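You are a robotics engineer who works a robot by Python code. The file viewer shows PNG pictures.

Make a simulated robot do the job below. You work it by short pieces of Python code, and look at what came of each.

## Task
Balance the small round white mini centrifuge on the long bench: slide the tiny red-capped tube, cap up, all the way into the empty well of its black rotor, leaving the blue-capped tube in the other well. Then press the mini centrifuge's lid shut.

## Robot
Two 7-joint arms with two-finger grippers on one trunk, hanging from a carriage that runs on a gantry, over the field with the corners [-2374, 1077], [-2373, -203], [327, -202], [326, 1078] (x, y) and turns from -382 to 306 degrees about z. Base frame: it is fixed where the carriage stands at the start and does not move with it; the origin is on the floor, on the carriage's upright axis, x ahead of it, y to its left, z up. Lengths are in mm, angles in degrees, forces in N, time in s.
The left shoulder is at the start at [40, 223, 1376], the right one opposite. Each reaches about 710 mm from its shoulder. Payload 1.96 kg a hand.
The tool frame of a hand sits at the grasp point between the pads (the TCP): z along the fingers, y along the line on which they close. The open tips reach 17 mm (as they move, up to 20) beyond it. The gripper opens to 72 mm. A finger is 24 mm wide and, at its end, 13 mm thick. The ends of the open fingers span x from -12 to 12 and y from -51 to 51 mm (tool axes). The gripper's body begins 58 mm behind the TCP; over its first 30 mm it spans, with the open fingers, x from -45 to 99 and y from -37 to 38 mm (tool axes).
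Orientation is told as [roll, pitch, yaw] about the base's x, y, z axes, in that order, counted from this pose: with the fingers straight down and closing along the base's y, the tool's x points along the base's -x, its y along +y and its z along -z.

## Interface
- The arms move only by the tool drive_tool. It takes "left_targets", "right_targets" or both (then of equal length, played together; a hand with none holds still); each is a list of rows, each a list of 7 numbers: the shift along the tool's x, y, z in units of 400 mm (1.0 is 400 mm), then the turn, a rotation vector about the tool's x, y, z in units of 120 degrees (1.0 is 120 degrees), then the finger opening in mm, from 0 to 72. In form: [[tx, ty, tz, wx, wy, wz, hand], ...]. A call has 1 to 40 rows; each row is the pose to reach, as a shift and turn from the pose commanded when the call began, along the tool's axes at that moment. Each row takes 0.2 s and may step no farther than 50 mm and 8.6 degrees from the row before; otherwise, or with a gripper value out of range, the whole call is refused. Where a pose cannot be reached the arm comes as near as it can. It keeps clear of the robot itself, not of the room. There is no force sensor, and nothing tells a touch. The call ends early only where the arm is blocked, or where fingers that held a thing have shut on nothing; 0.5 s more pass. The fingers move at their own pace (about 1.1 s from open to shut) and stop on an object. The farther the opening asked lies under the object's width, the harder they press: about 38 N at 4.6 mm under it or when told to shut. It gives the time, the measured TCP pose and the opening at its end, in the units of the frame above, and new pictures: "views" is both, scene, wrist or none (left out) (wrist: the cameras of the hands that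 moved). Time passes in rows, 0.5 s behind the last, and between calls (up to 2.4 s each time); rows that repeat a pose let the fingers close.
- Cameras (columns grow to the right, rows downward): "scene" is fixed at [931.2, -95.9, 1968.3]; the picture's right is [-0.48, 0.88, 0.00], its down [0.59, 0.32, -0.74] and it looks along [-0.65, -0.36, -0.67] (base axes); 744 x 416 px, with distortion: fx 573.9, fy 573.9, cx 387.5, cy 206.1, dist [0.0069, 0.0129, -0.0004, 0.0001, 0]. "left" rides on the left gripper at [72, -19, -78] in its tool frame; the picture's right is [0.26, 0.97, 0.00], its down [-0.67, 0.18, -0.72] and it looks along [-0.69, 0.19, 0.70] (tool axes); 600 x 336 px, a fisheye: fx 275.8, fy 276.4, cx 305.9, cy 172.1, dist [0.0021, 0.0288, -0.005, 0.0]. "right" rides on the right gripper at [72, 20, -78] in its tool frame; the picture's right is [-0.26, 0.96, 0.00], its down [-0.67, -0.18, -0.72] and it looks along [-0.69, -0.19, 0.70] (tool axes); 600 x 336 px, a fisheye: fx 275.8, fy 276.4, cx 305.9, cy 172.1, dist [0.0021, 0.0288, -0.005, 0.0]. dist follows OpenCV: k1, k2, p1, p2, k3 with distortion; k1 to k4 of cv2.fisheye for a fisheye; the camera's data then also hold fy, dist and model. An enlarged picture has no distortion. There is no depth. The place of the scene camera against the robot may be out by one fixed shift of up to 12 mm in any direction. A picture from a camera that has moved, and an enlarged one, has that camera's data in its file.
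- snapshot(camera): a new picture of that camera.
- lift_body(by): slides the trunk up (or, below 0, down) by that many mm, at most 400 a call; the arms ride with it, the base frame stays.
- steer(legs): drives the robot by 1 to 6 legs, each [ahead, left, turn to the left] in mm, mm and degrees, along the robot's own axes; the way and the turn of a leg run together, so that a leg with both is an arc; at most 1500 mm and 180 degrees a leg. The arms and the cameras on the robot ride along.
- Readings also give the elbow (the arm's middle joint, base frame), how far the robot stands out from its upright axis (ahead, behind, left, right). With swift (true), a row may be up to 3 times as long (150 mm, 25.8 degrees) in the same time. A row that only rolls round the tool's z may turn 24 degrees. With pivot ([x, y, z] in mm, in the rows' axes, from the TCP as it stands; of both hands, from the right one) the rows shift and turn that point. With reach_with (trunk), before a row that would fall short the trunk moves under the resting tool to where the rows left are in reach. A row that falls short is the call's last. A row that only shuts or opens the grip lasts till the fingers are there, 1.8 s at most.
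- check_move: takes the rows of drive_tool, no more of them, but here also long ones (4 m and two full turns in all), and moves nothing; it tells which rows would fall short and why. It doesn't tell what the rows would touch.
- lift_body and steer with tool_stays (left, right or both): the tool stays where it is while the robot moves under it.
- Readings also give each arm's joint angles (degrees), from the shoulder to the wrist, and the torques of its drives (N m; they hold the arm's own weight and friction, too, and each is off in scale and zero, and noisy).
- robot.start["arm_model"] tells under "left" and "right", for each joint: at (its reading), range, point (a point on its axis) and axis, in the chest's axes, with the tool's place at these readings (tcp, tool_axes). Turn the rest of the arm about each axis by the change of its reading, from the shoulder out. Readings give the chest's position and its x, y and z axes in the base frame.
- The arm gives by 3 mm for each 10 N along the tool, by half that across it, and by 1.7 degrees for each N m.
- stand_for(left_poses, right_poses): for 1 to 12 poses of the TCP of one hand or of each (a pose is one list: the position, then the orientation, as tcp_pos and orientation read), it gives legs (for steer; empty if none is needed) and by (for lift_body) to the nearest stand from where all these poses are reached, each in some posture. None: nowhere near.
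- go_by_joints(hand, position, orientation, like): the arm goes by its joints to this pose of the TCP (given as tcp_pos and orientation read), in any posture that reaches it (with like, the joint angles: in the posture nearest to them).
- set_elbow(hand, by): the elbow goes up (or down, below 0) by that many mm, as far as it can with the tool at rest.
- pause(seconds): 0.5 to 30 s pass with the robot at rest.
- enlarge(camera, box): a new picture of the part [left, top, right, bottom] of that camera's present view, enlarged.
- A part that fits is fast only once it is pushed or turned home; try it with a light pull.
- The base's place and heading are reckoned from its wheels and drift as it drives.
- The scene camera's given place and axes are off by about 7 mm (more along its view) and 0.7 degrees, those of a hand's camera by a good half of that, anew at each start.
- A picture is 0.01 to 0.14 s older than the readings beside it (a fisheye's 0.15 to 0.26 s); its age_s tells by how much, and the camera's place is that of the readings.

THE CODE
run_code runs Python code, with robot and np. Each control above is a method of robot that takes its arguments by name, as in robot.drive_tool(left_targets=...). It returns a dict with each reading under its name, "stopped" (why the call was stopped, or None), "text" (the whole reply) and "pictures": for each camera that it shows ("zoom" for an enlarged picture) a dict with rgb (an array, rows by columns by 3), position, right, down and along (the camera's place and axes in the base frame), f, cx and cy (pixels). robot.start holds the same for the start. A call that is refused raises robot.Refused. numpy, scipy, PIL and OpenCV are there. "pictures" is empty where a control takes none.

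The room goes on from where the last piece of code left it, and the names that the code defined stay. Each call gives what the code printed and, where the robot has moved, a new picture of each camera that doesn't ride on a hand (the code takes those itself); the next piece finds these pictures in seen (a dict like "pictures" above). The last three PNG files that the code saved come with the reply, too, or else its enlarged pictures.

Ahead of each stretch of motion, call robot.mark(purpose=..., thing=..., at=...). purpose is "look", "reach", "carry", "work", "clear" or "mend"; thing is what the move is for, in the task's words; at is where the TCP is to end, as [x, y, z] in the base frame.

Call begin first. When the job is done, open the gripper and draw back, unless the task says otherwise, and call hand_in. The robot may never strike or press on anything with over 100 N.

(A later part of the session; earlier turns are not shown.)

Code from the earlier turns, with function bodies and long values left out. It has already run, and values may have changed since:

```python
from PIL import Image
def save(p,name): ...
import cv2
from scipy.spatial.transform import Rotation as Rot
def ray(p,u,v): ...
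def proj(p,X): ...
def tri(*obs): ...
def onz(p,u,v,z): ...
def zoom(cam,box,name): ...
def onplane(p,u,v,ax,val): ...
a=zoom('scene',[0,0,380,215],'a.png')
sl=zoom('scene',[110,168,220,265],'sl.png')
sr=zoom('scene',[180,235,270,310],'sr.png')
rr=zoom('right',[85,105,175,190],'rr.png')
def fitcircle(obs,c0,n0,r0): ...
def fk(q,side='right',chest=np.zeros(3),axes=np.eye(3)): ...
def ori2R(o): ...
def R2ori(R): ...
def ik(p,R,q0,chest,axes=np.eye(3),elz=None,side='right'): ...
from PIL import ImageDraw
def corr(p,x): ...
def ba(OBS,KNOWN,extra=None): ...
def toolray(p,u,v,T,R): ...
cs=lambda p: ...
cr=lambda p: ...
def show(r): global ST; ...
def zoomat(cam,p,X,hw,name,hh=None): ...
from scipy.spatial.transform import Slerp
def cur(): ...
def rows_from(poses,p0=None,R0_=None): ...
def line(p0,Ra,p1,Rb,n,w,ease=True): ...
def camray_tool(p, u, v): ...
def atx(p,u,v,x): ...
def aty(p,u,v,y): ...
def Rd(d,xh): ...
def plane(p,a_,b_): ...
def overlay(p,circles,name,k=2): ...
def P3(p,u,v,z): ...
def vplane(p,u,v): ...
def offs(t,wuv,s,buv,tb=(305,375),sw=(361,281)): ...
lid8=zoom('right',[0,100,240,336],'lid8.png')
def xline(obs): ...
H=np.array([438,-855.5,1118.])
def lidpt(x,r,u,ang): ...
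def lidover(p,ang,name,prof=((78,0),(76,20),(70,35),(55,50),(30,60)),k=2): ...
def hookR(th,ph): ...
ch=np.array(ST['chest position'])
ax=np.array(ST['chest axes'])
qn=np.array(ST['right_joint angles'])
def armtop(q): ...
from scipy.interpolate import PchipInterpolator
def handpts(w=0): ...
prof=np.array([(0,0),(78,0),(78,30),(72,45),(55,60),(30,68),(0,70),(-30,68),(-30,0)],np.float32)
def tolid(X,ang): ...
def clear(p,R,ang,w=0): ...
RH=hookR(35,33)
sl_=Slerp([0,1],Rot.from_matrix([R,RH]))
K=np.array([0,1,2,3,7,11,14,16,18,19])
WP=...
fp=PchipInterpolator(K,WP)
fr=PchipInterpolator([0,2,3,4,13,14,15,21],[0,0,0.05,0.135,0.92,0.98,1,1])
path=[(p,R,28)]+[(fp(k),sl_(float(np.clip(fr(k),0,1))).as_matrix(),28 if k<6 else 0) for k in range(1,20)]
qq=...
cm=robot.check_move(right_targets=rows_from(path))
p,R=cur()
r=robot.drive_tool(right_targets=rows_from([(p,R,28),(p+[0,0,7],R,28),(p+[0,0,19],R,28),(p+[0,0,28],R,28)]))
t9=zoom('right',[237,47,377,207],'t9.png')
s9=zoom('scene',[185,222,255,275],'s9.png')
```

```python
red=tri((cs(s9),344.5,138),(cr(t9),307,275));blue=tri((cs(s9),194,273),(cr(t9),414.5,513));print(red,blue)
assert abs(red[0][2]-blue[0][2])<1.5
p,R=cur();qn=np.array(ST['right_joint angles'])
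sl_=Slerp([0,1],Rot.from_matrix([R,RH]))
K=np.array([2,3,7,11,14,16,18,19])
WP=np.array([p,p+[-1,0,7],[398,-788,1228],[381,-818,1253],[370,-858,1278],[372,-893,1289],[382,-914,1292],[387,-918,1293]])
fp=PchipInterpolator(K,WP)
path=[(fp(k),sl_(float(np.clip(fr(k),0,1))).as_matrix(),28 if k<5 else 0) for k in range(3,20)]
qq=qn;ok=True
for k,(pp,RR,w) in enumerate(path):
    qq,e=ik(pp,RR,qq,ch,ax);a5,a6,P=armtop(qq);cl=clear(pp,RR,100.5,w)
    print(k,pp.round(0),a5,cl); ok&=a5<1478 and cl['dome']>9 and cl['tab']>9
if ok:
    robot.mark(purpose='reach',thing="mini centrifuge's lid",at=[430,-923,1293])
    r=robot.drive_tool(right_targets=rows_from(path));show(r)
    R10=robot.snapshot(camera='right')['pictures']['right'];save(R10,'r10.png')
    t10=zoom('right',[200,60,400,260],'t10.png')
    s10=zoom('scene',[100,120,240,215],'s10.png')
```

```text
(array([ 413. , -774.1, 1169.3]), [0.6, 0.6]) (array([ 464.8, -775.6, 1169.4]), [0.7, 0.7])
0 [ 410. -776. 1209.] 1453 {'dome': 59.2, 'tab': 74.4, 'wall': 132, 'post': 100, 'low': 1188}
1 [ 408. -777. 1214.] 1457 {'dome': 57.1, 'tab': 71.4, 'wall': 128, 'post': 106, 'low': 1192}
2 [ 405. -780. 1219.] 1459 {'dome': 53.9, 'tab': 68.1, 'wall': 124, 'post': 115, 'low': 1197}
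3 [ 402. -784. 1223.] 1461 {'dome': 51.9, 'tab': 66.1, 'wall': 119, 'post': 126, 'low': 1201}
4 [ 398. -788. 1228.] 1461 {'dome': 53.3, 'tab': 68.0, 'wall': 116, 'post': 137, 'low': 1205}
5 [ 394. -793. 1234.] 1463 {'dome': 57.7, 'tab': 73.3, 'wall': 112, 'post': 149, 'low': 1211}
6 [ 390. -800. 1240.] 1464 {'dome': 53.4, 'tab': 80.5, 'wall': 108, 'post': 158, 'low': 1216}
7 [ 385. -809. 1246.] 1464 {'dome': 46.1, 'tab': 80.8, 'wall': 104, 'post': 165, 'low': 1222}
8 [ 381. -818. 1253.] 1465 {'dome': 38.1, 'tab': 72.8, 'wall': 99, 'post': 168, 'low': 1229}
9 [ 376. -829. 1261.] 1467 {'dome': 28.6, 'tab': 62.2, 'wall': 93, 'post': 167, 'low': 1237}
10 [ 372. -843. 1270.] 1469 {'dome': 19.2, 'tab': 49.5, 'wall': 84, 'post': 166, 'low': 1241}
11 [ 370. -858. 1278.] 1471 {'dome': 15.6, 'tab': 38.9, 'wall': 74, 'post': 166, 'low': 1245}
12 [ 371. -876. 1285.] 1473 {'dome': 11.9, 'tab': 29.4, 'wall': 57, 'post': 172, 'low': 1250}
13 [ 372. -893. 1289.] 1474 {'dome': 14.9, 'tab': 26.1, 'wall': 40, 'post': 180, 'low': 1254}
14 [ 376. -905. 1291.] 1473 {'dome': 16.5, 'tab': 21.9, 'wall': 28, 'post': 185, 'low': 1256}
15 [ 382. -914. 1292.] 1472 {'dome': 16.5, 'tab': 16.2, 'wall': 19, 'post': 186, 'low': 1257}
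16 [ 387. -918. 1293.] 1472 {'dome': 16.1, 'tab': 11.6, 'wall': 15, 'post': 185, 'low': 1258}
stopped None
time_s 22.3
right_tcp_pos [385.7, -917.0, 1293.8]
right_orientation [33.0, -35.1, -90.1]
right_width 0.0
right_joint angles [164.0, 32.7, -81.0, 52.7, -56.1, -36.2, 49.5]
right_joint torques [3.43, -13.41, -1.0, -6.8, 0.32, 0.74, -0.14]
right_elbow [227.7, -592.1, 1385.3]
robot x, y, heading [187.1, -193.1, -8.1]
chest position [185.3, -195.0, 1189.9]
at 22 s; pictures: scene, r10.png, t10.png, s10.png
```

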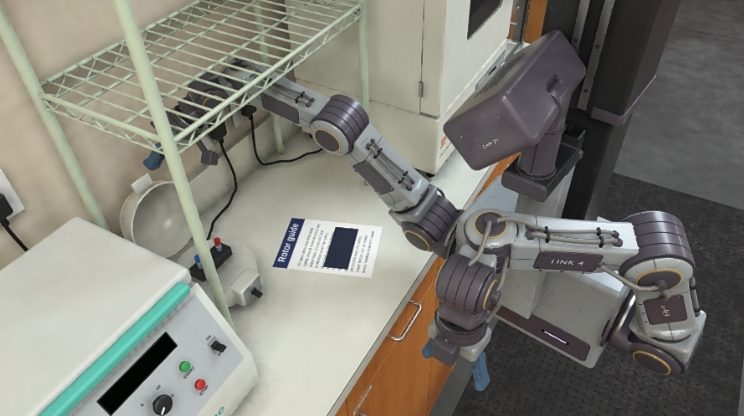

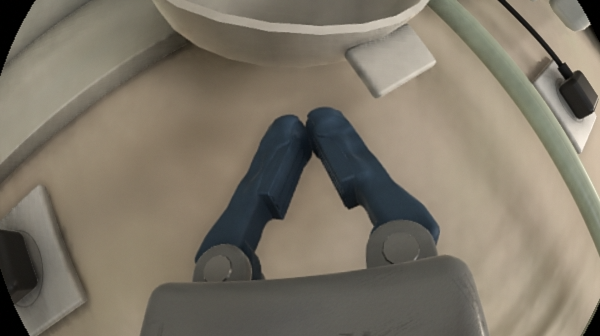

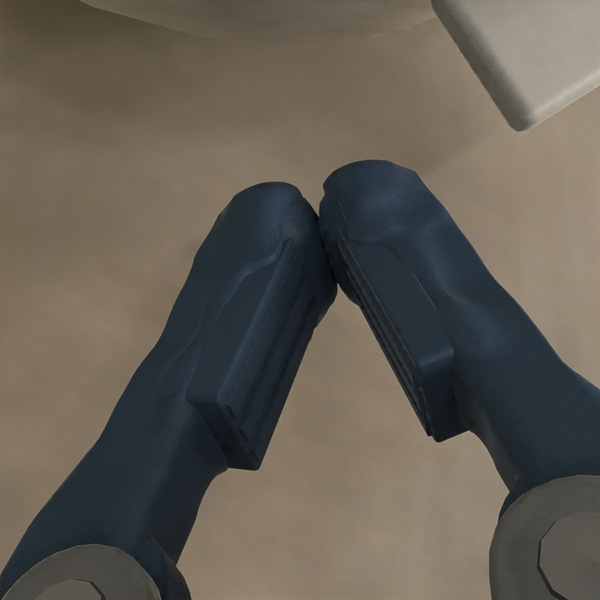

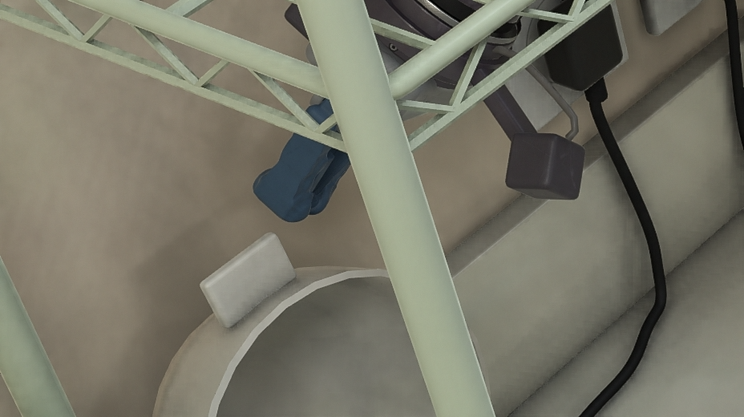

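```python
print('tab',tri((cr(t10),524,128),(cs(sl),299,23),(cr(lid8),121,491)),onplane(cr(t10),524,128,0,419),onplane(cr(t10),511,126,0,418.5))
print('outlet',tri((cr(R10),533,85),(cs(a),51,400)),tri((cr(R10),581,150),(cs(a),4,327)))
T10,Rc=cur()
print(proj(cs(s10),[T10+Rc@[0,0,17],T10+Rc@[12,0,15],T10+Rc@[-12,0,15]]))
from scipy.optimize import brentq
def contact(ang,RR,x,rtip=170):
    # TCP so that the fingers just touch the tab's top, tip centre at radius rtip
    f=lambda u:lidpt(x,rtip,u,ang)-RR@[0,0,14]
    u=brentq(lambda u:clear(f(u),RR,ang)['tab']-0.3,24,70,xtol=0.1);return f(u),u
qq=np.array(ST['right_joint angles'])
def Rang(ang):
    s=np.clip((90-ang)/85,0,1);return hookR(35-15*s,33-27*s)
for ang in (100.5,95,90,80,70,60,50,40,30,20,10,0):
    RR=Rang(ang);pp,u=contact(ang,RR,0,173)
    qq,e=ik(pp,RR,qq,ch,ax);a5,a6,P=armtop(qq)
    print(ang,pp.round(1),round(u,1),qq.round(0),a5,a6,P[3].round(0),P[4].round(0),clear(pp,RR,ang))
```

```text
tab (array([ 419.5, -901.3, 1291.3]), [2.7, 1.6, 1.4]) [ 419.  -901.1 1294.1] [ 418.5 -902.3 1292.6]
outlet (array([ 612.6, -955.4, 1341.2]), [2.0, 2.0]) (array([ 616.2, -953.6, 1420.2]), [0.1, 0.1])
[[281.82448163 199.41324759]
 [305.21602721 215.28117308]
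 [263.52646954 177.15354611]]
100.5 [ 430.4 -922.6 1289.9] 43.1 [158.  36. -73.  45. -52. -39.  53.] 1472 1450 [ 248. -604. 1370.] [ 278. -803. 1415.] {'dome': 5.1, 'tab': 0.3, 'wall': 11, 'post': 160, 'low': 1255}
95 [ 430.4 -903.6 1296.5] 39.9 [159.  29. -76.  54. -53. -35.  53.] 1483 1456 [ 254. -582. 1388.] [ 279. -783. 1426.] {'dome': 3.6, 'tab': 0.3, 'wall': 30, 'post': 145, 'low': 1262}
90 [ 430.4 -887.2 1300.6] 38.5 [159.  24. -78.  60. -54. -33.  52.] 1489 1460 [ 259. -564. 1400.] [ 280. -766. 1433.] {'dome': 2.7, 'tab': 0.3, 'wall': 46, 'post': 133, 'low': 1266}
80 [ 431.  -854.6 1304.8] 36.4 [159.  16. -80.  69. -55. -34.  54.] 1503 1472 [ 271. -532. 1415.] [ 289. -735. 1447.] {'dome': 2.0, 'tab': 0.3, 'wall': 79, 'post': 107, 'low': 1276}
70 [ 431.7 -822.3 1303.1] 34.6 [158.   9. -81.  77. -56. -35.  56.] 1510 1477 [ 283. -501. 1424.] [ 299. -704. 1454.] {'dome': 3.7, 'tab': 0.3, 'wall': 112, 'post': 85, 'low': 1279}
60 [ 432.4 -791.7 1295.8] 33.6 [157.   2. -82.  84. -56. -36.  57.] 1510 1476 [ 294. -472. 1427.] [ 310. -675. 1455.] {'dome': 5.7, 'tab': 0.3, 'wall': 143, 'post': 71, 'low': 1271}
50 [ 433.1 -764.6 1284.3] 34.5 [155.  -4. -82.  90. -56. -37.  59.] 1507 1470 [ 305. -447. 1426.] [ 320. -651. 1452.] {'dome': 6.7, 'tab': 0.3, 'wall': 170, 'post': 65, 'low': 1260}
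40 [ 433.9 -739.3 1267.7] 34.6 [153.  -9. -82.  96. -56. -38.  60.] 1498 1459 [ 316. -425. 1422.] [ 332. -629. 1444.] {'dome': 6.7, 'tab': 0.3, 'wall': 195, 'post': 61, 'low': 1244}
30 [ 434.6 -717.3 1246.8] 34.5 [151. -13. -81. 101. -56. -38.  61.] 1486 1443 [ 327. -406. 1415.] [ 343. -611. 1431.] {'dome': 5.8, 'tab': 0.3, 'wall': 216, 'post': 57, 'low': 1223}
20 [ 435.4 -699.2 1221.7] 33.8 [148. -17. -80. 106. -55. -38.  62.] 1468 1422 [ 339. -392. 1407.] [ 356. -597. 1414.] {'dome': 5.0, 'tab': 0.3, 'wall': 233, 'post': 52, 'low': 1198}
10 [ 436.2 -685.8 1192.7] 32.2 [145. -19. -78. 110. -54. -37.  63.] 1447 1396 [ 351. -384. 1396.] [ 369. -589. 1393.] {'dome': 3.9, 'tab': 0.3, 'wall': 246, 'post': 48, 'low': 1170}
0 [ 436.5 -677.7 1161.4] 30.3 [142. -20. -77. 114. -53. -34.  62.] 1422 1366 [ 363. -379. 1385.] [ 379. -584. 1368.] {'dome': 3.4, 'tab': 0.3, 'wall': 253, 'post': 46, 'low': 1139}
at 22 s; pictures: none, as the robot has not moved
```

```python
fth=PchipInterpolator([0,10,30,50,70,85,95,101],[24,26,38,49,52,47,39.5,35]);fph=PchipInterpolator([0,10,30,50,70,101],[10,12,22,30,33,33])
def Rang(ang): return hookR(float(fth(ang)),float(fph(ang)))
qq=np.array(ST['right_joint angles']);ARC={}
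prev=None
for ang in (100.5,97,92,86,79,72,65,58,51,45,40,34,27,20,13,7,3,0):
    RR=Rang(ang);pp,u=contact(ang,RR,0,174);ARC[ang]=(pp,RR,0)
    qq,e=ik(pp,RR,qq,ch,ax);a5,a6,P=armtop(qq)
    q2,e2=ik(pp,RR,qq,ch,ax,elz=P[3][2]-25)
    print(ang,pp.round(1),round(u,1),qq.round(0),a5,armtop(q2)[0],a6,P[3].round(0),P[4].round(0),clear(pp,RR,ang),0 if prev is None else round(np.degrees(Rot.from_matrix(prev.T@RR).magnitude()),1));prev=RR
for pp in ([392,-922,1293.5],[402,-924,1293],[415,-924,1292.5],[426,-924,1292],[430,-923.5,1292]): print(pp,clear(np.array(pp),RH,100.5))
```

```text
100.5 [ 430.4 -921.6 1291. ] 41.9 [158.  35. -73.  46. -52. -38.  53.] 1473 1484 1450 [ 249. -602. 1372.] [ 278. -801. 1417.] {'dome': 5.6, 'tab': 0.3, 'wall': 12, 'post': 159, 'low': 1256} 0
97 [ 430.4 -911.  1294.9] 41.9 [158.  29. -78.  55. -52. -31.  50.] 1479 1496 1451 [ 259. -580. 1388.] [ 281. -782. 1423.] {'dome': 5.6, 'tab': 0.3, 'wall': 22, 'post': 150, 'low': 1255} 2.6
92 [ 430.4 -895.2 1299.2] 41.5 [156.  21. -81.  67. -52. -23.  46.] 1482 1497 1449 [ 274. -551. 1403.] [ 285. -756. 1427.] {'dome': 5.4, 'tab': 0.3, 'wall': 37, 'post': 139, 'low': 1253} 3.9
86 [ 430.4 -874.8 1302.5] 40.0 [155.  12. -84.  79. -51. -15.  42.] 1481 1493 1444 [ 289. -519. 1414.] [ 289. -724. 1427.] {'dome': 4.8, 'tab': 0.3, 'wall': 57, 'post': 125, 'low': 1249} 4.5
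79 [ 430.4 -852.3 1304. ] 39.7 [154.   5. -85.  88. -50. -10.  39.] 1479 1489 1439 [ 300. -489. 1420.] [ 293. -695. 1425.] {'dome': 4.3, 'tab': 0.3, 'wall': 79, 'post': 111, 'low': 1246} 3.3
72 [ 430.4 -828.8 1302.5] 38.2 [153.  -1. -86.  97. -50.  -6.  37.] 1476 1484 1433 [ 308. -462. 1422.] [ 295. -667. 1422.] {'dome': 3.5, 'tab': 0.3, 'wall': 102, 'post': 99, 'low': 1241} 2.1
65 [ 430.4 -805.9 1298.5] 36.6 [153.  -6. -86. 103. -50.  -5.  36.] 1474 1480 1430 [ 313. -439. 1423.] [ 296. -644. 1419.] {'dome': 2.7, 'tab': 0.3, 'wall': 125, 'post': 89, 'low': 1238} 0.3
58 [ 430.6 -784.  1291.8] 35.3 [152. -11. -86. 108. -50.  -6.  37.] 1471 1477 1426 [ 318. -418. 1421.] [ 300. -623. 1416.] {'dome': 3.0, 'tab': 0.3, 'wall': 147, 'post': 82, 'low': 1233} 1.5
51 [ 431.  -763.5 1282.7] 34.3 [152. -15. -86. 113. -49.  -7.  38.] 1467 1472 1422 [ 322. -398. 1418.] [ 305. -603. 1412.] {'dome': 4.3, 'tab': 0.3, 'wall': 168, 'post': 80, 'low': 1227} 2.1
45 [ 431.3 -747.2 1273.2] 33.6 [151. -18. -86. 115. -49.  -9.  40.] 1464 1468 1419 [ 326. -383. 1414.] [ 310. -588. 1409.] {'dome': 5.8, 'tab': 0.3, 'wall': 184, 'post': 77, 'low': 1222} 2.7
40 [ 431.7 -735.4 1265. ] 34.2 [151. -20. -85. 116. -49. -12.  43.] 1463 1467 1418 [ 328. -375. 1411.] [ 315. -580. 1408.] {'dome': 6.7, 'tab': 0.3, 'wall': 196, 'post': 75, 'low': 1220} 3.4
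34 [ 432.3 -722.4 1254. ] 34.9 [150. -22. -85. 117. -50. -17.  46.] 1462 1466 1417 [ 330. -368. 1407.] [ 323. -574. 1407.] {'dome': 7.3, 'tab': 0.3, 'wall': 210, 'post': 69, 'low': 1218} 4.7
27 [ 433.1 -708.6 1238.7] 35.0 [153. -23. -79. 118. -45. -22.  49.] 1457 1458 1413 [ 323. -362. 1411.] [ 332. -568. 1403.] {'dome': 7.0, 'tab': 0.3, 'wall': 225, 'post': 63, 'low': 1213} 5.4
20 [ 434.  -696.9 1221.7] 34.8 [152. -23. -76. 117. -45. -27.  52.] 1453 1453 1407 [ 326. -362. 1409.] [ 343. -567. 1398.] {'dome': 6.2, 'tab': 0.3, 'wall': 238, 'post': 58, 'low': 1198} 6.3
13 [ 434.8 -687.4 1202.4] 34.0 [151. -23. -75. 117. -45. -30.  55.] 1444 1445 1396 [ 332. -365. 1405.] [ 354. -569. 1389.] {'dome': 5.4, 'tab': 0.3, 'wall': 249, 'post': 54, 'low': 1179} 5.5
7 [ 435.3 -680.9 1184.1] 32.7 [149. -23. -73. 118. -45. -30.  57.] 1432 1433 1381 [ 339. -365. 1401.] [ 361. -569. 1377.] {'dome': 4.5, 'tab': 0.3, 'wall': 254, 'post': 52, 'low': 1161} 2.6
3 [ 435.5 -677.7 1171.9] 32.3 [148. -23. -72. 119. -45. -29.  57.] 1423 1423 1370 [ 343. -366. 1398.] [ 365. -568. 1369.] {'dome': 4.2, 'tab': 0.3, 'wall': 257, 'post': 51, 'low': 1149} 1.2
0 [ 435.6 -675.9 1161.5] 30.9 [147. -23. -72. 120. -44. -28.  57.] 1415 1415 1360 [ 347. -366. 1395.] [ 368. -568. 1361.] {'dome': 4.1, 'tab': 0.3, 'wall': 258, 'post': 51, 'low': 1138} 0.5
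[392, -922, 1293.5] {'dome': 16.2, 'tab': 8.9, 'wall': 11, 'post': 185, 'low': 1259}
[402, -924, 1293] {'dome': 14.3, 'tab': 3.2, 'wall': 9, 'post': 180, 'low': 1258}
[415, -924, 1292.5] {'dome': 10.8, 'tab': 3.0, 'wall': 9, 'post': 171, 'low': 1258}
[426, -924, 1292] {'dome': 8.3, 'tab': 2.7, 'wall': 9, 'post': 164, 'low': 1257}
[430, -923.5, 1292] {'dome': 7.4, 'tab': 2.3, 'wall': 10, 'post': 161, 'low': 1257}
at 22 s; pictures: none, as the robot has not moved
```

```python
fth=PchipInterpolator([0,10,30,50,70,85,95,101],[24,26,39,52,57,50.5,41,35]);fph=PchipInterpolator([0,10,30,50,70,101],[8,10,21,30,35,33])
qq=np.array(ST['right_joint angles']);ARC={}
for ang in (100.5,97,92,86,79,72,65,58,51,45,39,32,25,18,12,7,3,0):
    RR=Rang(ang);pp,u=contact(ang,RR,0,175);ARC[ang]=(pp,RR,0)
    qq,e=ik(pp,RR,qq,ch,ax);print(ang,pp.round(1),armtop(qq)[0],clear(pp,RR,ang))
robot.mark(purpose='reach',thing="mini centrifuge's lid",at=[430,-923.5,1292])
r=robot.drive_tool(right_targets=rows_from([(np.array(x),RH,0) for x in ([391,-922,1293.5],[402,-924,1293],[415,-924,1292.5],[426,-924,1292],[430,-923.5,1292])]));show(r)
s11=zoom('scene',[100,140,240,235],'s11.png')
assert r['stopped'] is None and np.linalg.norm(cur()[0]-[430,-923.5,1292])<4
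robot.mark(purpose='work',thing="mini centrifuge's lid",at=list(ARC[0][0]))
r=robot.drive_tool(right_targets=rows_from([ARC[k] for k in (97,92,86,79,72,65,58,51)]));show(r)
R12=robot.snapshot(camera='right')['pictures']['right'];save(R12,'r12.png')
s12=zoom('scene',[100,150,330,315],'s12.png')
```

```text
100.5 [ 430.4 -920.  1292.3] 1475 {'dome': 5.9, 'tab': 0.3, 'wall': 13, 'post': 158, 'low': 1257}
97 [ 430.2 -909.4 1295.8] 1479 {'dome': 5.9, 'tab': 0.3, 'wall': 23, 'post': 150, 'low': 1254}
92 [ 430.1 -893.7 1299.8] 1479 {'dome': 5.8, 'tab': 0.3, 'wall': 38, 'post': 140, 'low': 1249}
86 [ 430.  -874.6 1302.8] 1475 {'dome': 5.8, 'tab': 0.3, 'wall': 56, 'post': 128, 'low': 1243}
79 [ 430.  -852.2 1304.2] 1471 {'dome': 5.6, 'tab': 0.3, 'wall': 78, 'post': 115, 'low': 1238}
72 [ 430.  -828.4 1302.6] 1467 {'dome': 4.7, 'tab': 0.3, 'wall': 102, 'post': 103, 'low': 1233}
65 [ 430.1 -805.4 1298.6] 1464 {'dome': 3.7, 'tab': 0.3, 'wall': 125, 'post': 92, 'low': 1230}
58 [ 430.4 -783.2 1292. ] 1464 {'dome': 3.4, 'tab': 0.3, 'wall': 147, 'post': 84, 'low': 1227}
51 [ 430.9 -762.5 1283. ] 1462 {'dome': 4.9, 'tab': 0.3, 'wall': 168, 'post': 80, 'low': 1223}
45 [ 431.4 -746.2 1273.5] 1460 {'dome': 6.5, 'tab': 0.3, 'wall': 185, 'post': 77, 'low': 1219}
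39 [ 432.  -732.  1263.5] 1461 {'dome': 7.7, 'tab': 0.3, 'wall': 200, 'post': 73, 'low': 1218}
32 [ 432.8 -717.2 1250.2] 1458 {'dome': 8.5, 'tab': 0.3, 'wall': 216, 'post': 66, 'low': 1216}
25 [ 433.6 -703.9 1234.3] 1455 {'dome': 7.8, 'tab': 0.3, 'wall': 230, 'post': 60, 'low': 1211}
18 [ 434.7 -692.9 1216.6] 1450 {'dome': 7.0, 'tab': 0.3, 'wall': 242, 'post': 55, 'low': 1193}
12 [ 435.4 -685.  1198.8] 1441 {'dome': 6.1, 'tab': 0.3, 'wall': 251, 'post': 52, 'low': 1175}
7 [ 435.8 -679.8 1183.2] 1431 {'dome': 5.4, 'tab': 0.3, 'wall': 256, 'post': 50, 'low': 1160}
3 [ 436.  -676.6 1170.6] 1421 {'dome': 5.2, 'tab': 0.3, 'wall': 259, 'post': 49, 'low': 1148}
0 [ 436.1 -674.9 1161.3] 1414 {'dome': 5.2, 'tab': 0.3, 'wall': 260, 'post': 49, 'low': 1138}
stopped None
time_s 23.9
right_tcp_pos [431.4, -924.2, 1291.0]
right_orientation [32.9, -35.0, -90.1]
right_width 0.0
right_joint angles [158.7, 36.2, -71.6, 43.9, -51.0, -40.3, 52.6]
right_joint torques [4.45, -14.04, -1.4, -6.5, 0.23, 0.7, -0.05]
right_elbow [246.8, -607.6, 1365.9]
robot x, y, heading [187.1, -193.1, -8.1]
chest position [185.3, -194.9, 1189.9]
stopped None
time_s 26.2
right_tcp_pos [428.5, -761.0, 1284.7]
right_orientation [30.7, -52.6, -90.0]
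right_width 0.0
right_joint angles [148.1, -17.1, -90.2, 114.8, -52.1, -2.6, 37.4]
right_joint torques [6.02, -4.05, -4.36, -6.13, 0.23, 0.62, -0.05]
right_elbow [336.4, -388.8, 1408.5]
robot x, y, heading [187.1, -193.1, -8.1]
chest position [185.3, -195.0, 1189.8]
at 26 s; pictures: scene, s11.png, r12.png, s12.png
```

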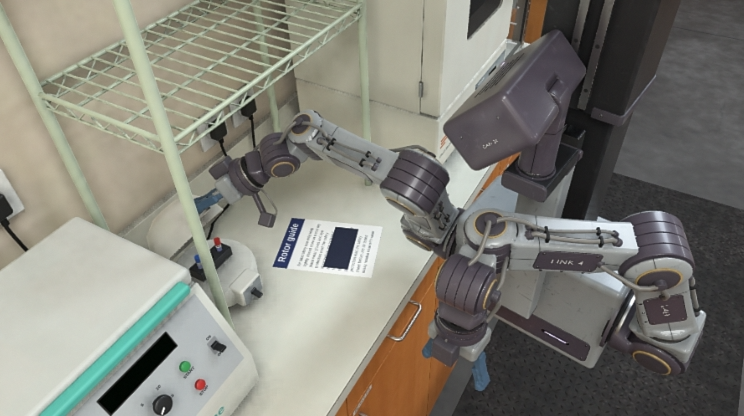

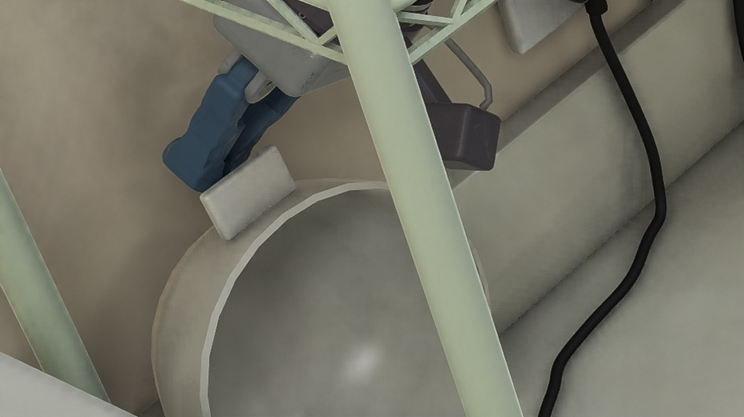

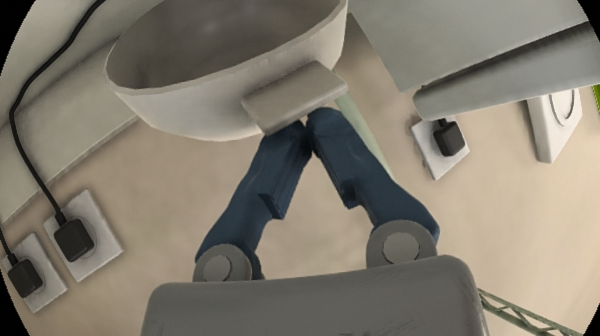

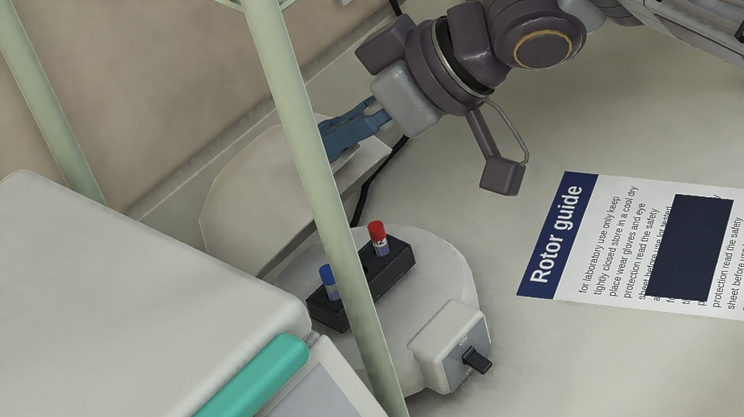

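```python
t12=zoom('right',[215,30,395,190],'t12.png')
s12b=zoom('scene',[140,180,240,260],'s12b.png')
def tabover(p,ang,name,k=2):
    im=Image.fromarray(p['rgb']);im=im.resize((im.width*k,im.height*k),Image.LANCZOS);d=ImageDraw.Draw(im)
    for u,col in((14.2,'yellow'),(21.2,'lime')):
        Q=(proj(p,[lidpt(x,r_,u,ang) for x,r_ in[(-19.5,156),(-19.5,177.3),(19.5,177.3),(19.5,156)]])+.5)*k;d.line([tuple(x) for x in Q],fill=col)
    Q=(proj(p,[lidpt(77.5*np.sin(t),80+77.5*np.cos(t),0,ang) for t in np.linspace(0,2*np.pi,60)])+.5)*k;d.line([tuple(x) for x in Q],fill='red')
    im.save(name)
tabover(cr(t12),52,'o1.png');tabover(cs(s12b),52,'o2.png')
print(robot.check_move(right_targets=rows_from([ARC[k] for k in (45,39,32,25,18,12,7,3,0)]))['text'])
print('switch housing top',tri((cs(sr),566,220),(cr(rr),441,245)),tri((cs(sr),397,290),(cr(rr),455,362)))
```

```text
every row is in reach
switch housing top (array([ 412. , -678.7, 1117.1]), [0.2, 0.2]) (array([ 462.2, -713.8, 1114.4]), [1.4, 1.4])
at 26 s; pictures: scene, s12b.png, o1.png, o2.png
```

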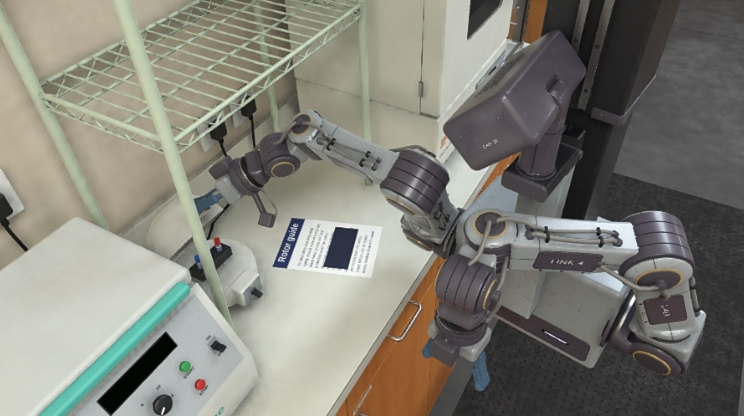

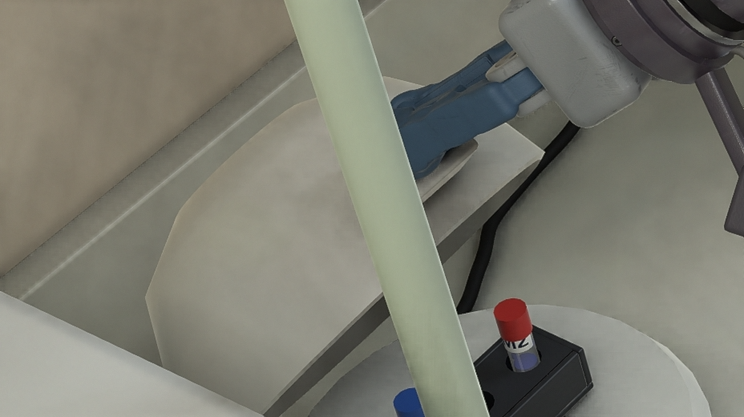

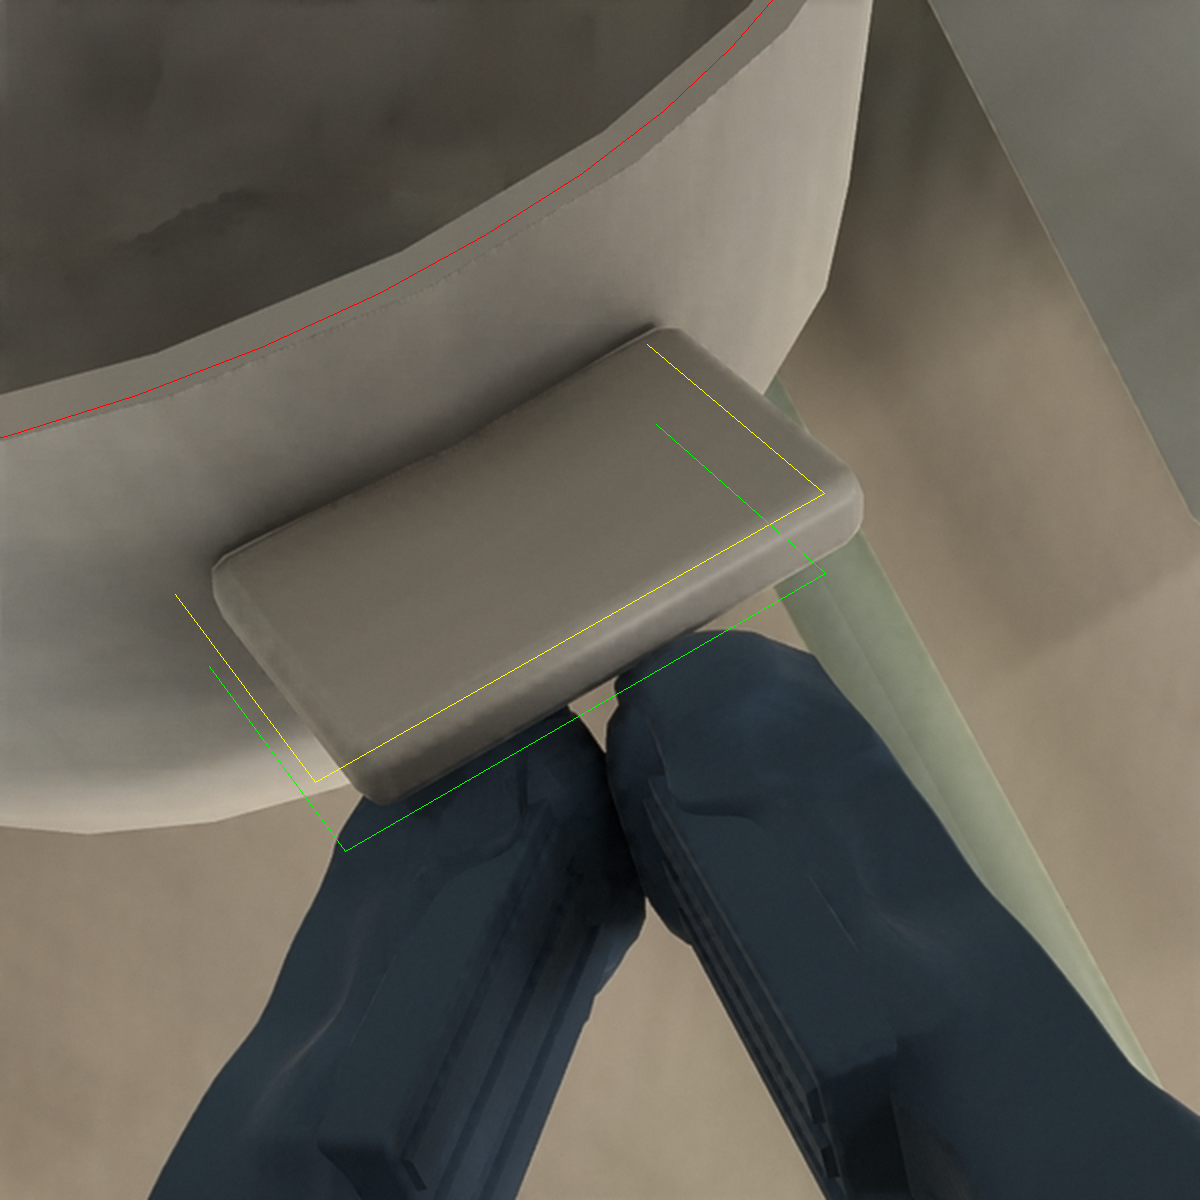

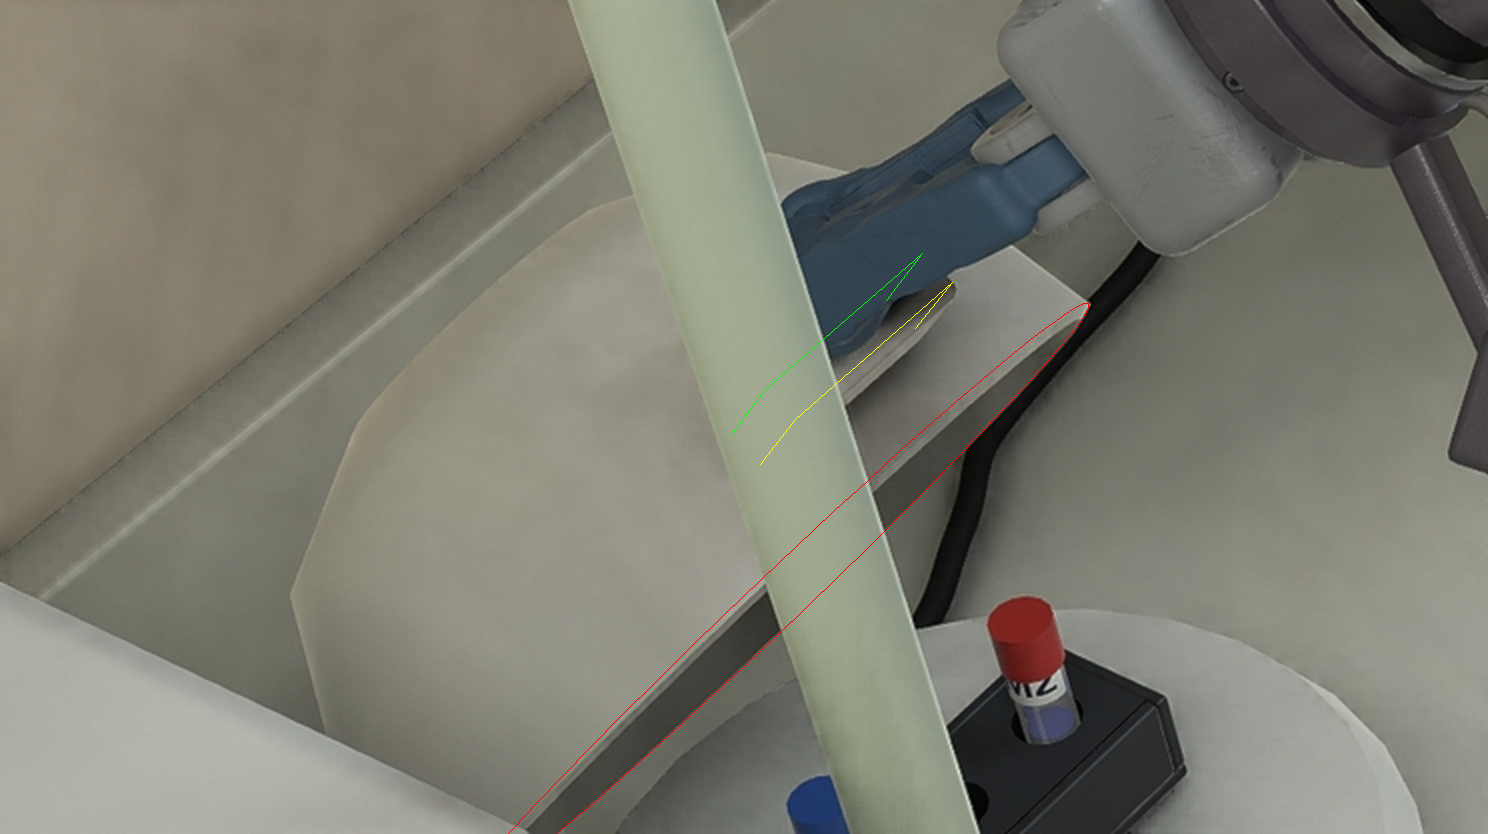

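```python
fth=PchipInterpolator([0,3,10,30,50,70],[19,19.5,23,39,52,57]);fph=PchipInterpolator([0,3,10,30,50,70],[5,5,8,21,30,35])
qq=np.array(ST['right_joint angles']);seq=(46,40,33,26,19,13,8,4,2)
for ang in seq+(0,):
    RR=Rang(ang);pp,u=contact(ang,RR,0,171.5+2.5*max(0,(ang-33)/13));ARC[ang]=(pp,RR,0)
    qq,e=ik(pp,RR,qq,ch,ax);print(ang,pp.round(1),qq.round(0),armtop(qq)[0],clear(pp,RR,ang))
rows=rows_from([ARC[k] for k in seq]);print(robot.check_move(right_targets=rows)['text'])
robot.mark(purpose='work',thing="mini centrifuge's lid",at=list(ARC[0][0]))
r=robot.drive_tool(right_targets=rows);show(r)
R13=robot.snapshot(camera='right')['pictures']['right'];save(R13,'r13.png')
t13=zoom('right',[215,10,395,170],'t13.png')
s13=zoom('scene',[165,215,285,315],'s13.png')
```

```text
46 [ 431.3 -749.6 1274.6] [147. -19. -90. 117. -52.  -5.  40.] 1461 {'dome': 5.2, 'tab': 0.3, 'wall': 181, 'post': 77, 'low': 1219}
40 [ 431.9 -735.8 1263.8] [146. -22. -89. 117. -52.  -9.  43.] 1460 {'dome': 5.4, 'tab': 0.3, 'wall': 196, 'post': 74, 'low': 1216}
33 [ 432.6 -722.1 1250.3] [142. -23. -92. 117. -56. -14.  49.] 1461 {'dome': 5.1, 'tab': 0.3, 'wall': 210, 'post': 68, 'low': 1214}
26 [ 433.5 -708.8 1235.2] [135. -23. -99. 115. -65. -18.  56.] 1462 {'dome': 4.7, 'tab': 0.3, 'wall': 225, 'post': 61, 'low': 1211}
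19 [ 434.7 -697.8 1218.3] [134. -22. -97. 112. -67. -24.  61.] 1459 {'dome': 3.9, 'tab': 0.3, 'wall': 237, 'post': 55, 'low': 1195}
13 [ 435.6 -690.1 1201.7] [134. -21. -94. 110. -69. -29.  65.] 1454 {'dome': 3.2, 'tab': 0.3, 'wall': 245, 'post': 51, 'low': 1178}
8 [ 436.3 -685.  1186.7] [133. -20. -93. 109. -69. -31.  67.] 1445 {'dome': 2.5, 'tab': 0.3, 'wall': 248, 'post': 47, 'low': 1164}
4 [ 436.8 -681.9 1174.4] [132. -20. -91. 108. -70. -32.  69.] 1437 {'dome': 1.9, 'tab': 0.3, 'wall': 249, 'post': 45, 'low': 1152}
2 [ 436.8 -680.6 1168.3] [131. -20. -91. 109. -70. -31.  69.] 1432 {'dome': 1.9, 'tab': 0.3, 'wall': 250, 'post': 44, 'low': 1146}
0 [ 436.8 -679.5 1162.1] [130. -20. -91. 110. -69. -31.  68.] 1427 {'dome': 1.9, 'tab': 0.3, 'wall': 251, 'post': 44, 'low': 1139}
every row is in reach
stopped None
time_s 29.0
right_tcp_pos [437.9, -680.8, 1168.1]
right_orientation [4.6, -18.9, -90.2]
right_width 0.0
right_joint angles [158.1, -13.3, -55.3, 113.1, -25.5, -41.9, 54.1]
right_joint torques [6.29, -3.8, -3.63, -6.24, 0.31, 0.23, -0.11]
right_elbow [307.4, -399.0, 1423.2]
robot x, y, heading [187.1, -193.1, -8.1]
chest position [185.3, -195.0, 1190.5]
at 29 s; pictures: scene, r13.png, t13.png, s13.png
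```

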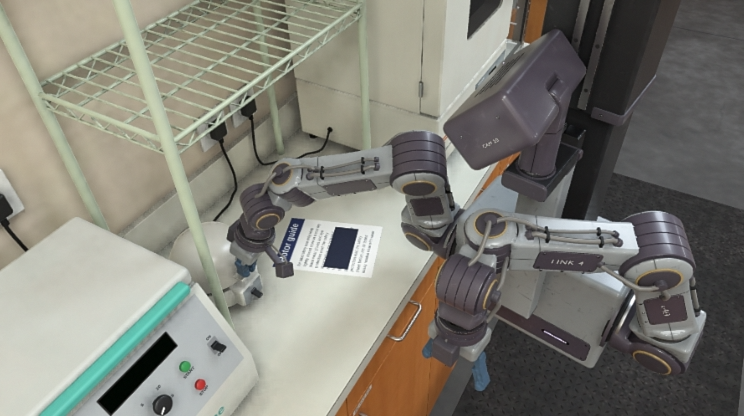

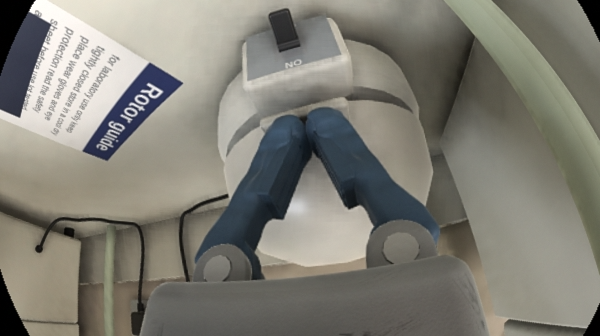

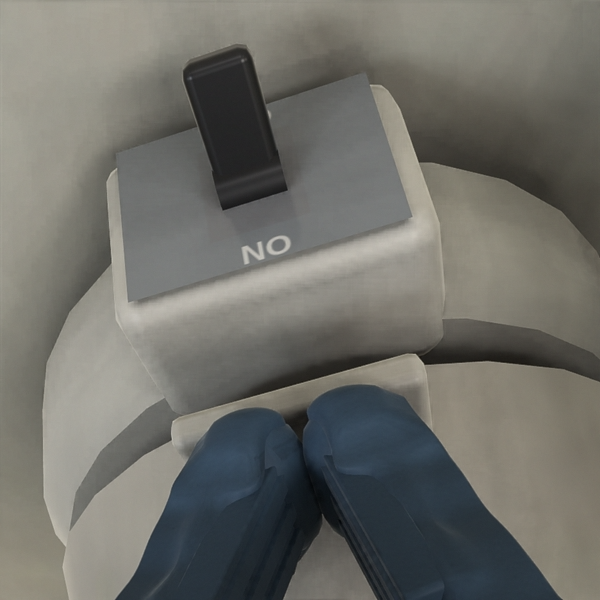

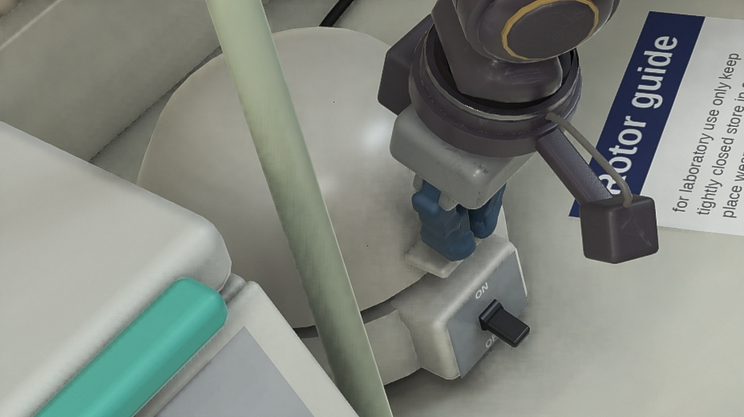

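```python
def oncyl(p,u,v,rad,c=(438,-775.5)):
    o,d=ray(p,u,v);oo=o[:2]-c;A=d[:2]@d[:2];B=2*oo@d[:2];C=oo@oo-rad**2;t=(-B-np.sqrt(B*B-4*A*C))/(2*A);return (o+t*d).round(1)
print('lid rim',oncyl(cr(t13),490,361,78),oncyl(cr(t13),130,468,78),'base edge',oncyl(cr(t13),480,320,77),oncyl(cr(t13),130,425,77))
print('tab',onplane(cr(t13),418,356,0,457.5),onplane(cr(t13),173,422,0,418.5),tri((cr(t13),420,360),(cs(s13),445,275)))
s13b=zoom('scene',[205,275,250,305],'s13b.png')
tabover(cs(s13b),3,'o2.png',k=1)
TQ0=np.array(ST['right_joint torques'])
```

```text
lid rim [ 473.  -705.8 1128.5] [ 402.8 -705.9 1130.3] base edge [ 474.1 -707.5 1117.2] [ 403.  -706.9 1119.2]
tab [ 457.5 -669.4 1153.4] [ 418.5 -686.4 1138.7] (array([ 458.3, -676.6, 1148.1]), [0.1, 0.1])
at 29 s; pictures: s13b.png, o2.png
```

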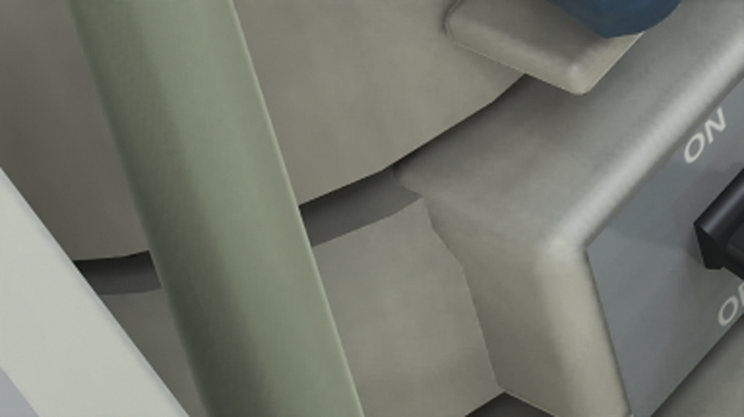

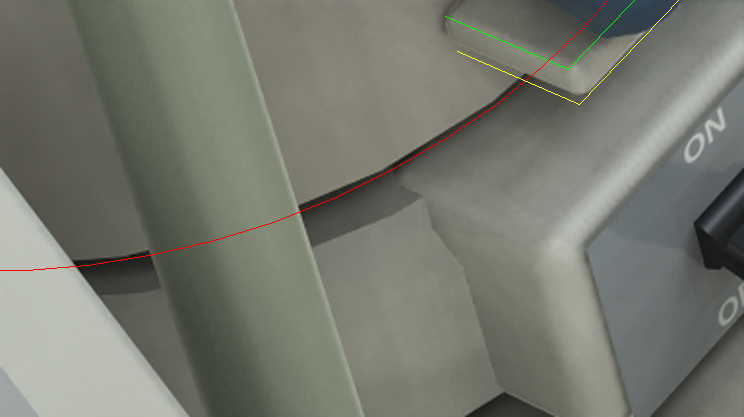

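```python
p,R=cur();PRESS0=p.copy()
robot.mark(purpose='work',thing="mini centrifuge's lid",at=list(p+[0,1.2,-14]))
r=robot.drive_tool(right_targets=rows_from([(p+[0,0.11*min(dz,11),-dz],R,0) for dz in (4,8,11,13,14)]));show(r)
def force():
    t_,_,P,A=fk(ST['right_joint angles'],'right',ch,ax)
    J=np.array([np.cross(A[i],t_-[0,0,20]-P[i])/1000 for i in range(7)]);w=1/np.array([.4,.4,.3,.25,.06,.06,.06])
    return np.linalg.lstsq(J*w[:,None],(np.array(ST['right_joint torques'])-TQ0)*w,rcond=None)[0].round(1)
print('force',force())
t14=zoom('right',[215,10,395,170],'t14.png')
s14=zoom('scene',[165,215,285,315],'s14.png')
s14b=zoom('scene',[205,275,250,305],'s14b.png')
```

```text
stopped None
time_s 30.2
right_tcp_pos [438.8, -680.0, 1158.5]
right_orientation [4.4, -18.9, -90.1]
right_width 0.0
right_joint angles [157.3, -13.4, -54.7, 114.5, -25.1, -39.8, 54.2]
right_joint torques [3.93, -2.48, -2.47, -3.71, 0.11, 0.07, -0.11]
right_elbow [314.1, -399.2, 1420.5]
robot x, y, heading [187.1, -193.0, -8.1]
chest position [185.6, -196.1, 1189.0]
force [ 0.4 -1.5 -9.3]
at 30 s; pictures: scene, t14.png, s14.png, s14b.png
```

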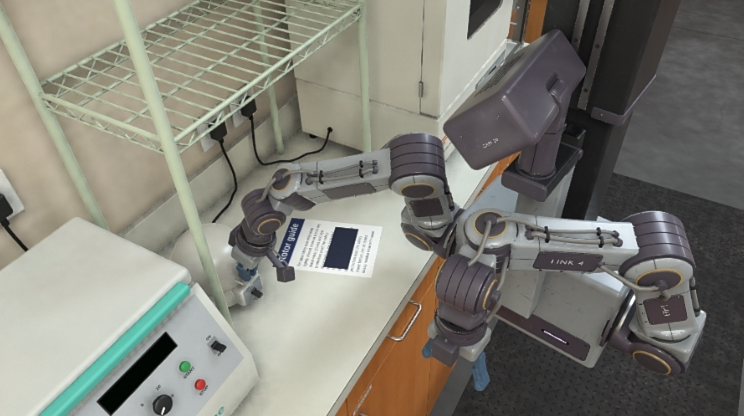

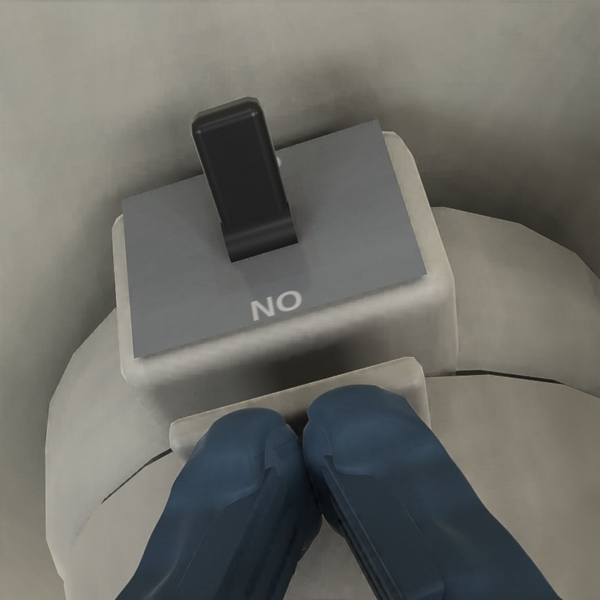

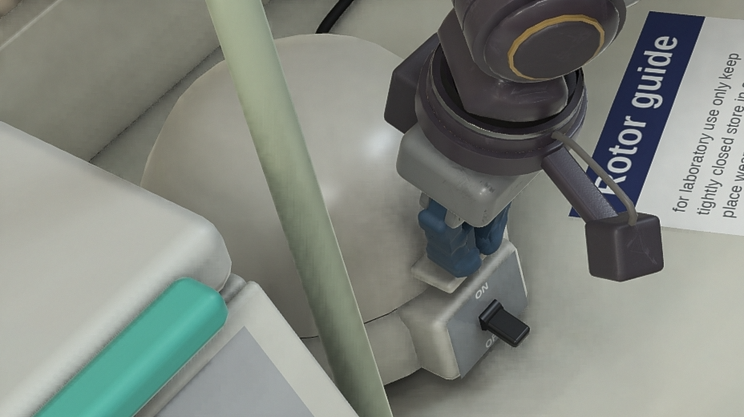

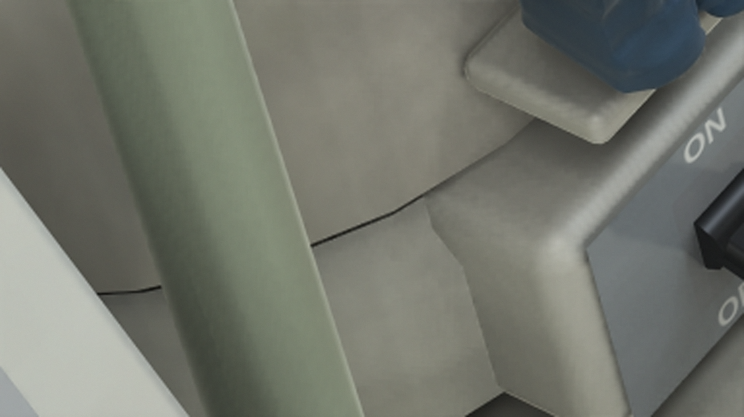

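```python
p,R=cur()
r=robot.drive_tool(right_targets=rows_from([(p+[0,0,-1.8],R,0),(p+[0,0,-3.2],R,0)]));show(r)
print('force',force())
t15=zoom('right',[215,10,395,170],'t15.png')
s15b=zoom('scene',[205,275,250,305],'s15b.png')
```

```text
stopped None
time_s 31.0
right_tcp_pos [437.9, -678.9, 1156.2]
right_orientation [4.4, -18.9, -90.0]
right_width 0.0
right_joint angles [157.3, -13.5, -54.6, 114.7, -25.0, -39.7, 54.3]
right_joint torques [2.02, -1.05, -1.77, -2.33, 0.2, 0.31, -0.04]
right_elbow [312.3, -399.6, 1422.6]
robot x, y, heading [187.1, -193.0, -8.1]
chest position [185.7, -196.0, 1188.9]
force [  1.7  -5.  -17.2]
at 31 s; pictures: scene, t15.png, s15b.png
```

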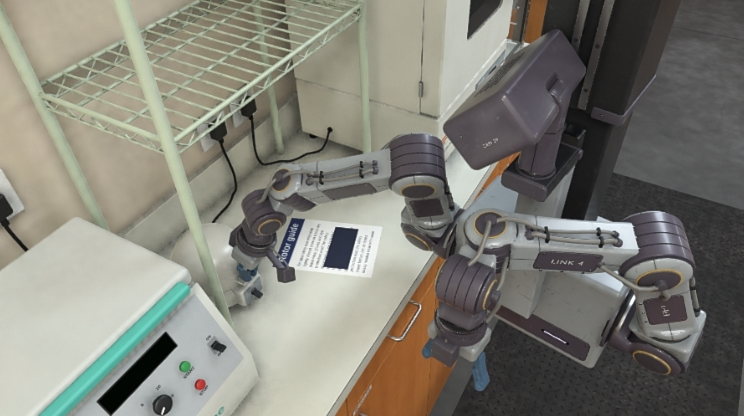

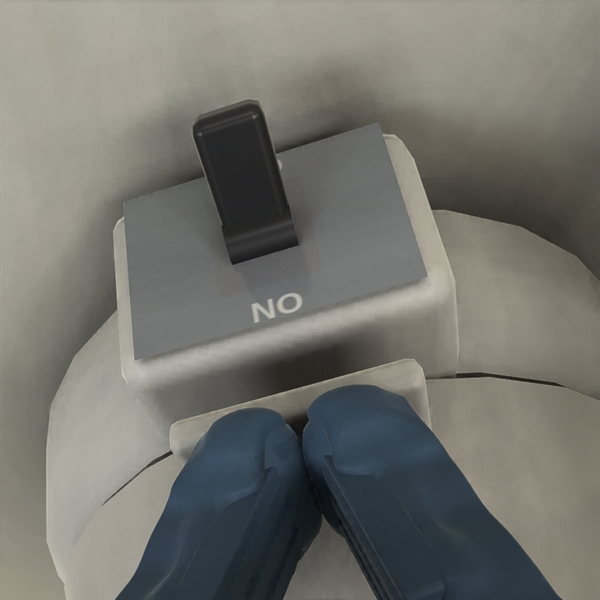

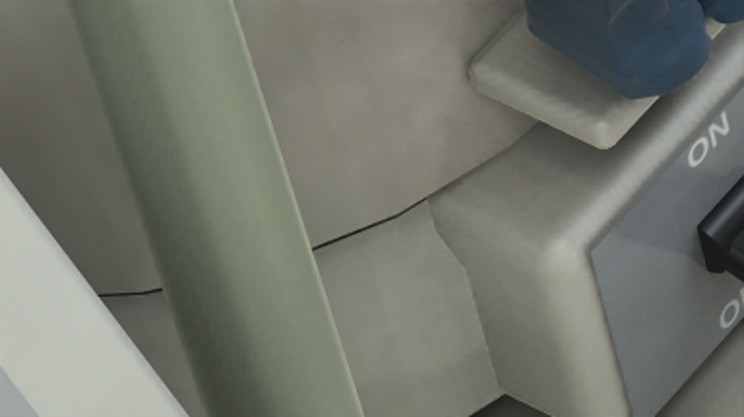

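```python
p,R=cur();Re=hookR(8,0);sl_=Slerp([0,1],Rot.from_matrix([R,Re]))
robot.mark(purpose='clear',thing="mini centrifuge's lid",at=list(p+[-35,90,72]))
poses=[(p+np.array(d),sl_(s).as_matrix(),w) for d,s,w in [([0,0,4],0,0),([0,0.5,10],0,0),([0,4,22],0,0),([-4,16,40],.15,72),([-13,38,58],.4,72),([-24,63,70],.7,72),([-32,82,77],.9,72),([-35,90,79],1,72)]]
rows=rows_from(poses);print(robot.check_move(right_targets=rows)['text'])
r=robot.drive_tool(right_targets=rows);show(r)
R16=robot.snapshot(camera='right')['pictures']['right'];save(R16,'r16.png')
s16=zoom('scene',[165,215,285,315],'s16.png')
s16b=zoom('scene',[205,275,250,305],'s16b.png')
```

```text
right hand would fall short: row 6, 7, 8 (row 6: the arm would meet the robot's body; short by 9.0 mm and 1.0 degrees; the last pose is in reach with the trunk moved by -50.0 mm; with reach_with the robot looks for a place from which the rows are in reach)
stopped None
time_s 32.7
right_tcp_pos [416.4, -625.2, 1218.5]
right_orientation [2.0, -12.0, -90.0]
right_width 71.6
right_joint angles [169.9, -18.4, -52.0, 113.3, -29.8, -59.7, 59.6]
right_joint torques [5.43, -2.72, -2.94, -6.69, 0.13, 0.02, -0.09]
right_elbow [263.8, -368.8, 1437.0]
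robot x, y, heading [187.1, -193.1, -8.1]
chest position [185.4, -195.8, 1188.7]
at 33 s; pictures: scene, r16.png, s16.png, s16b.png
```

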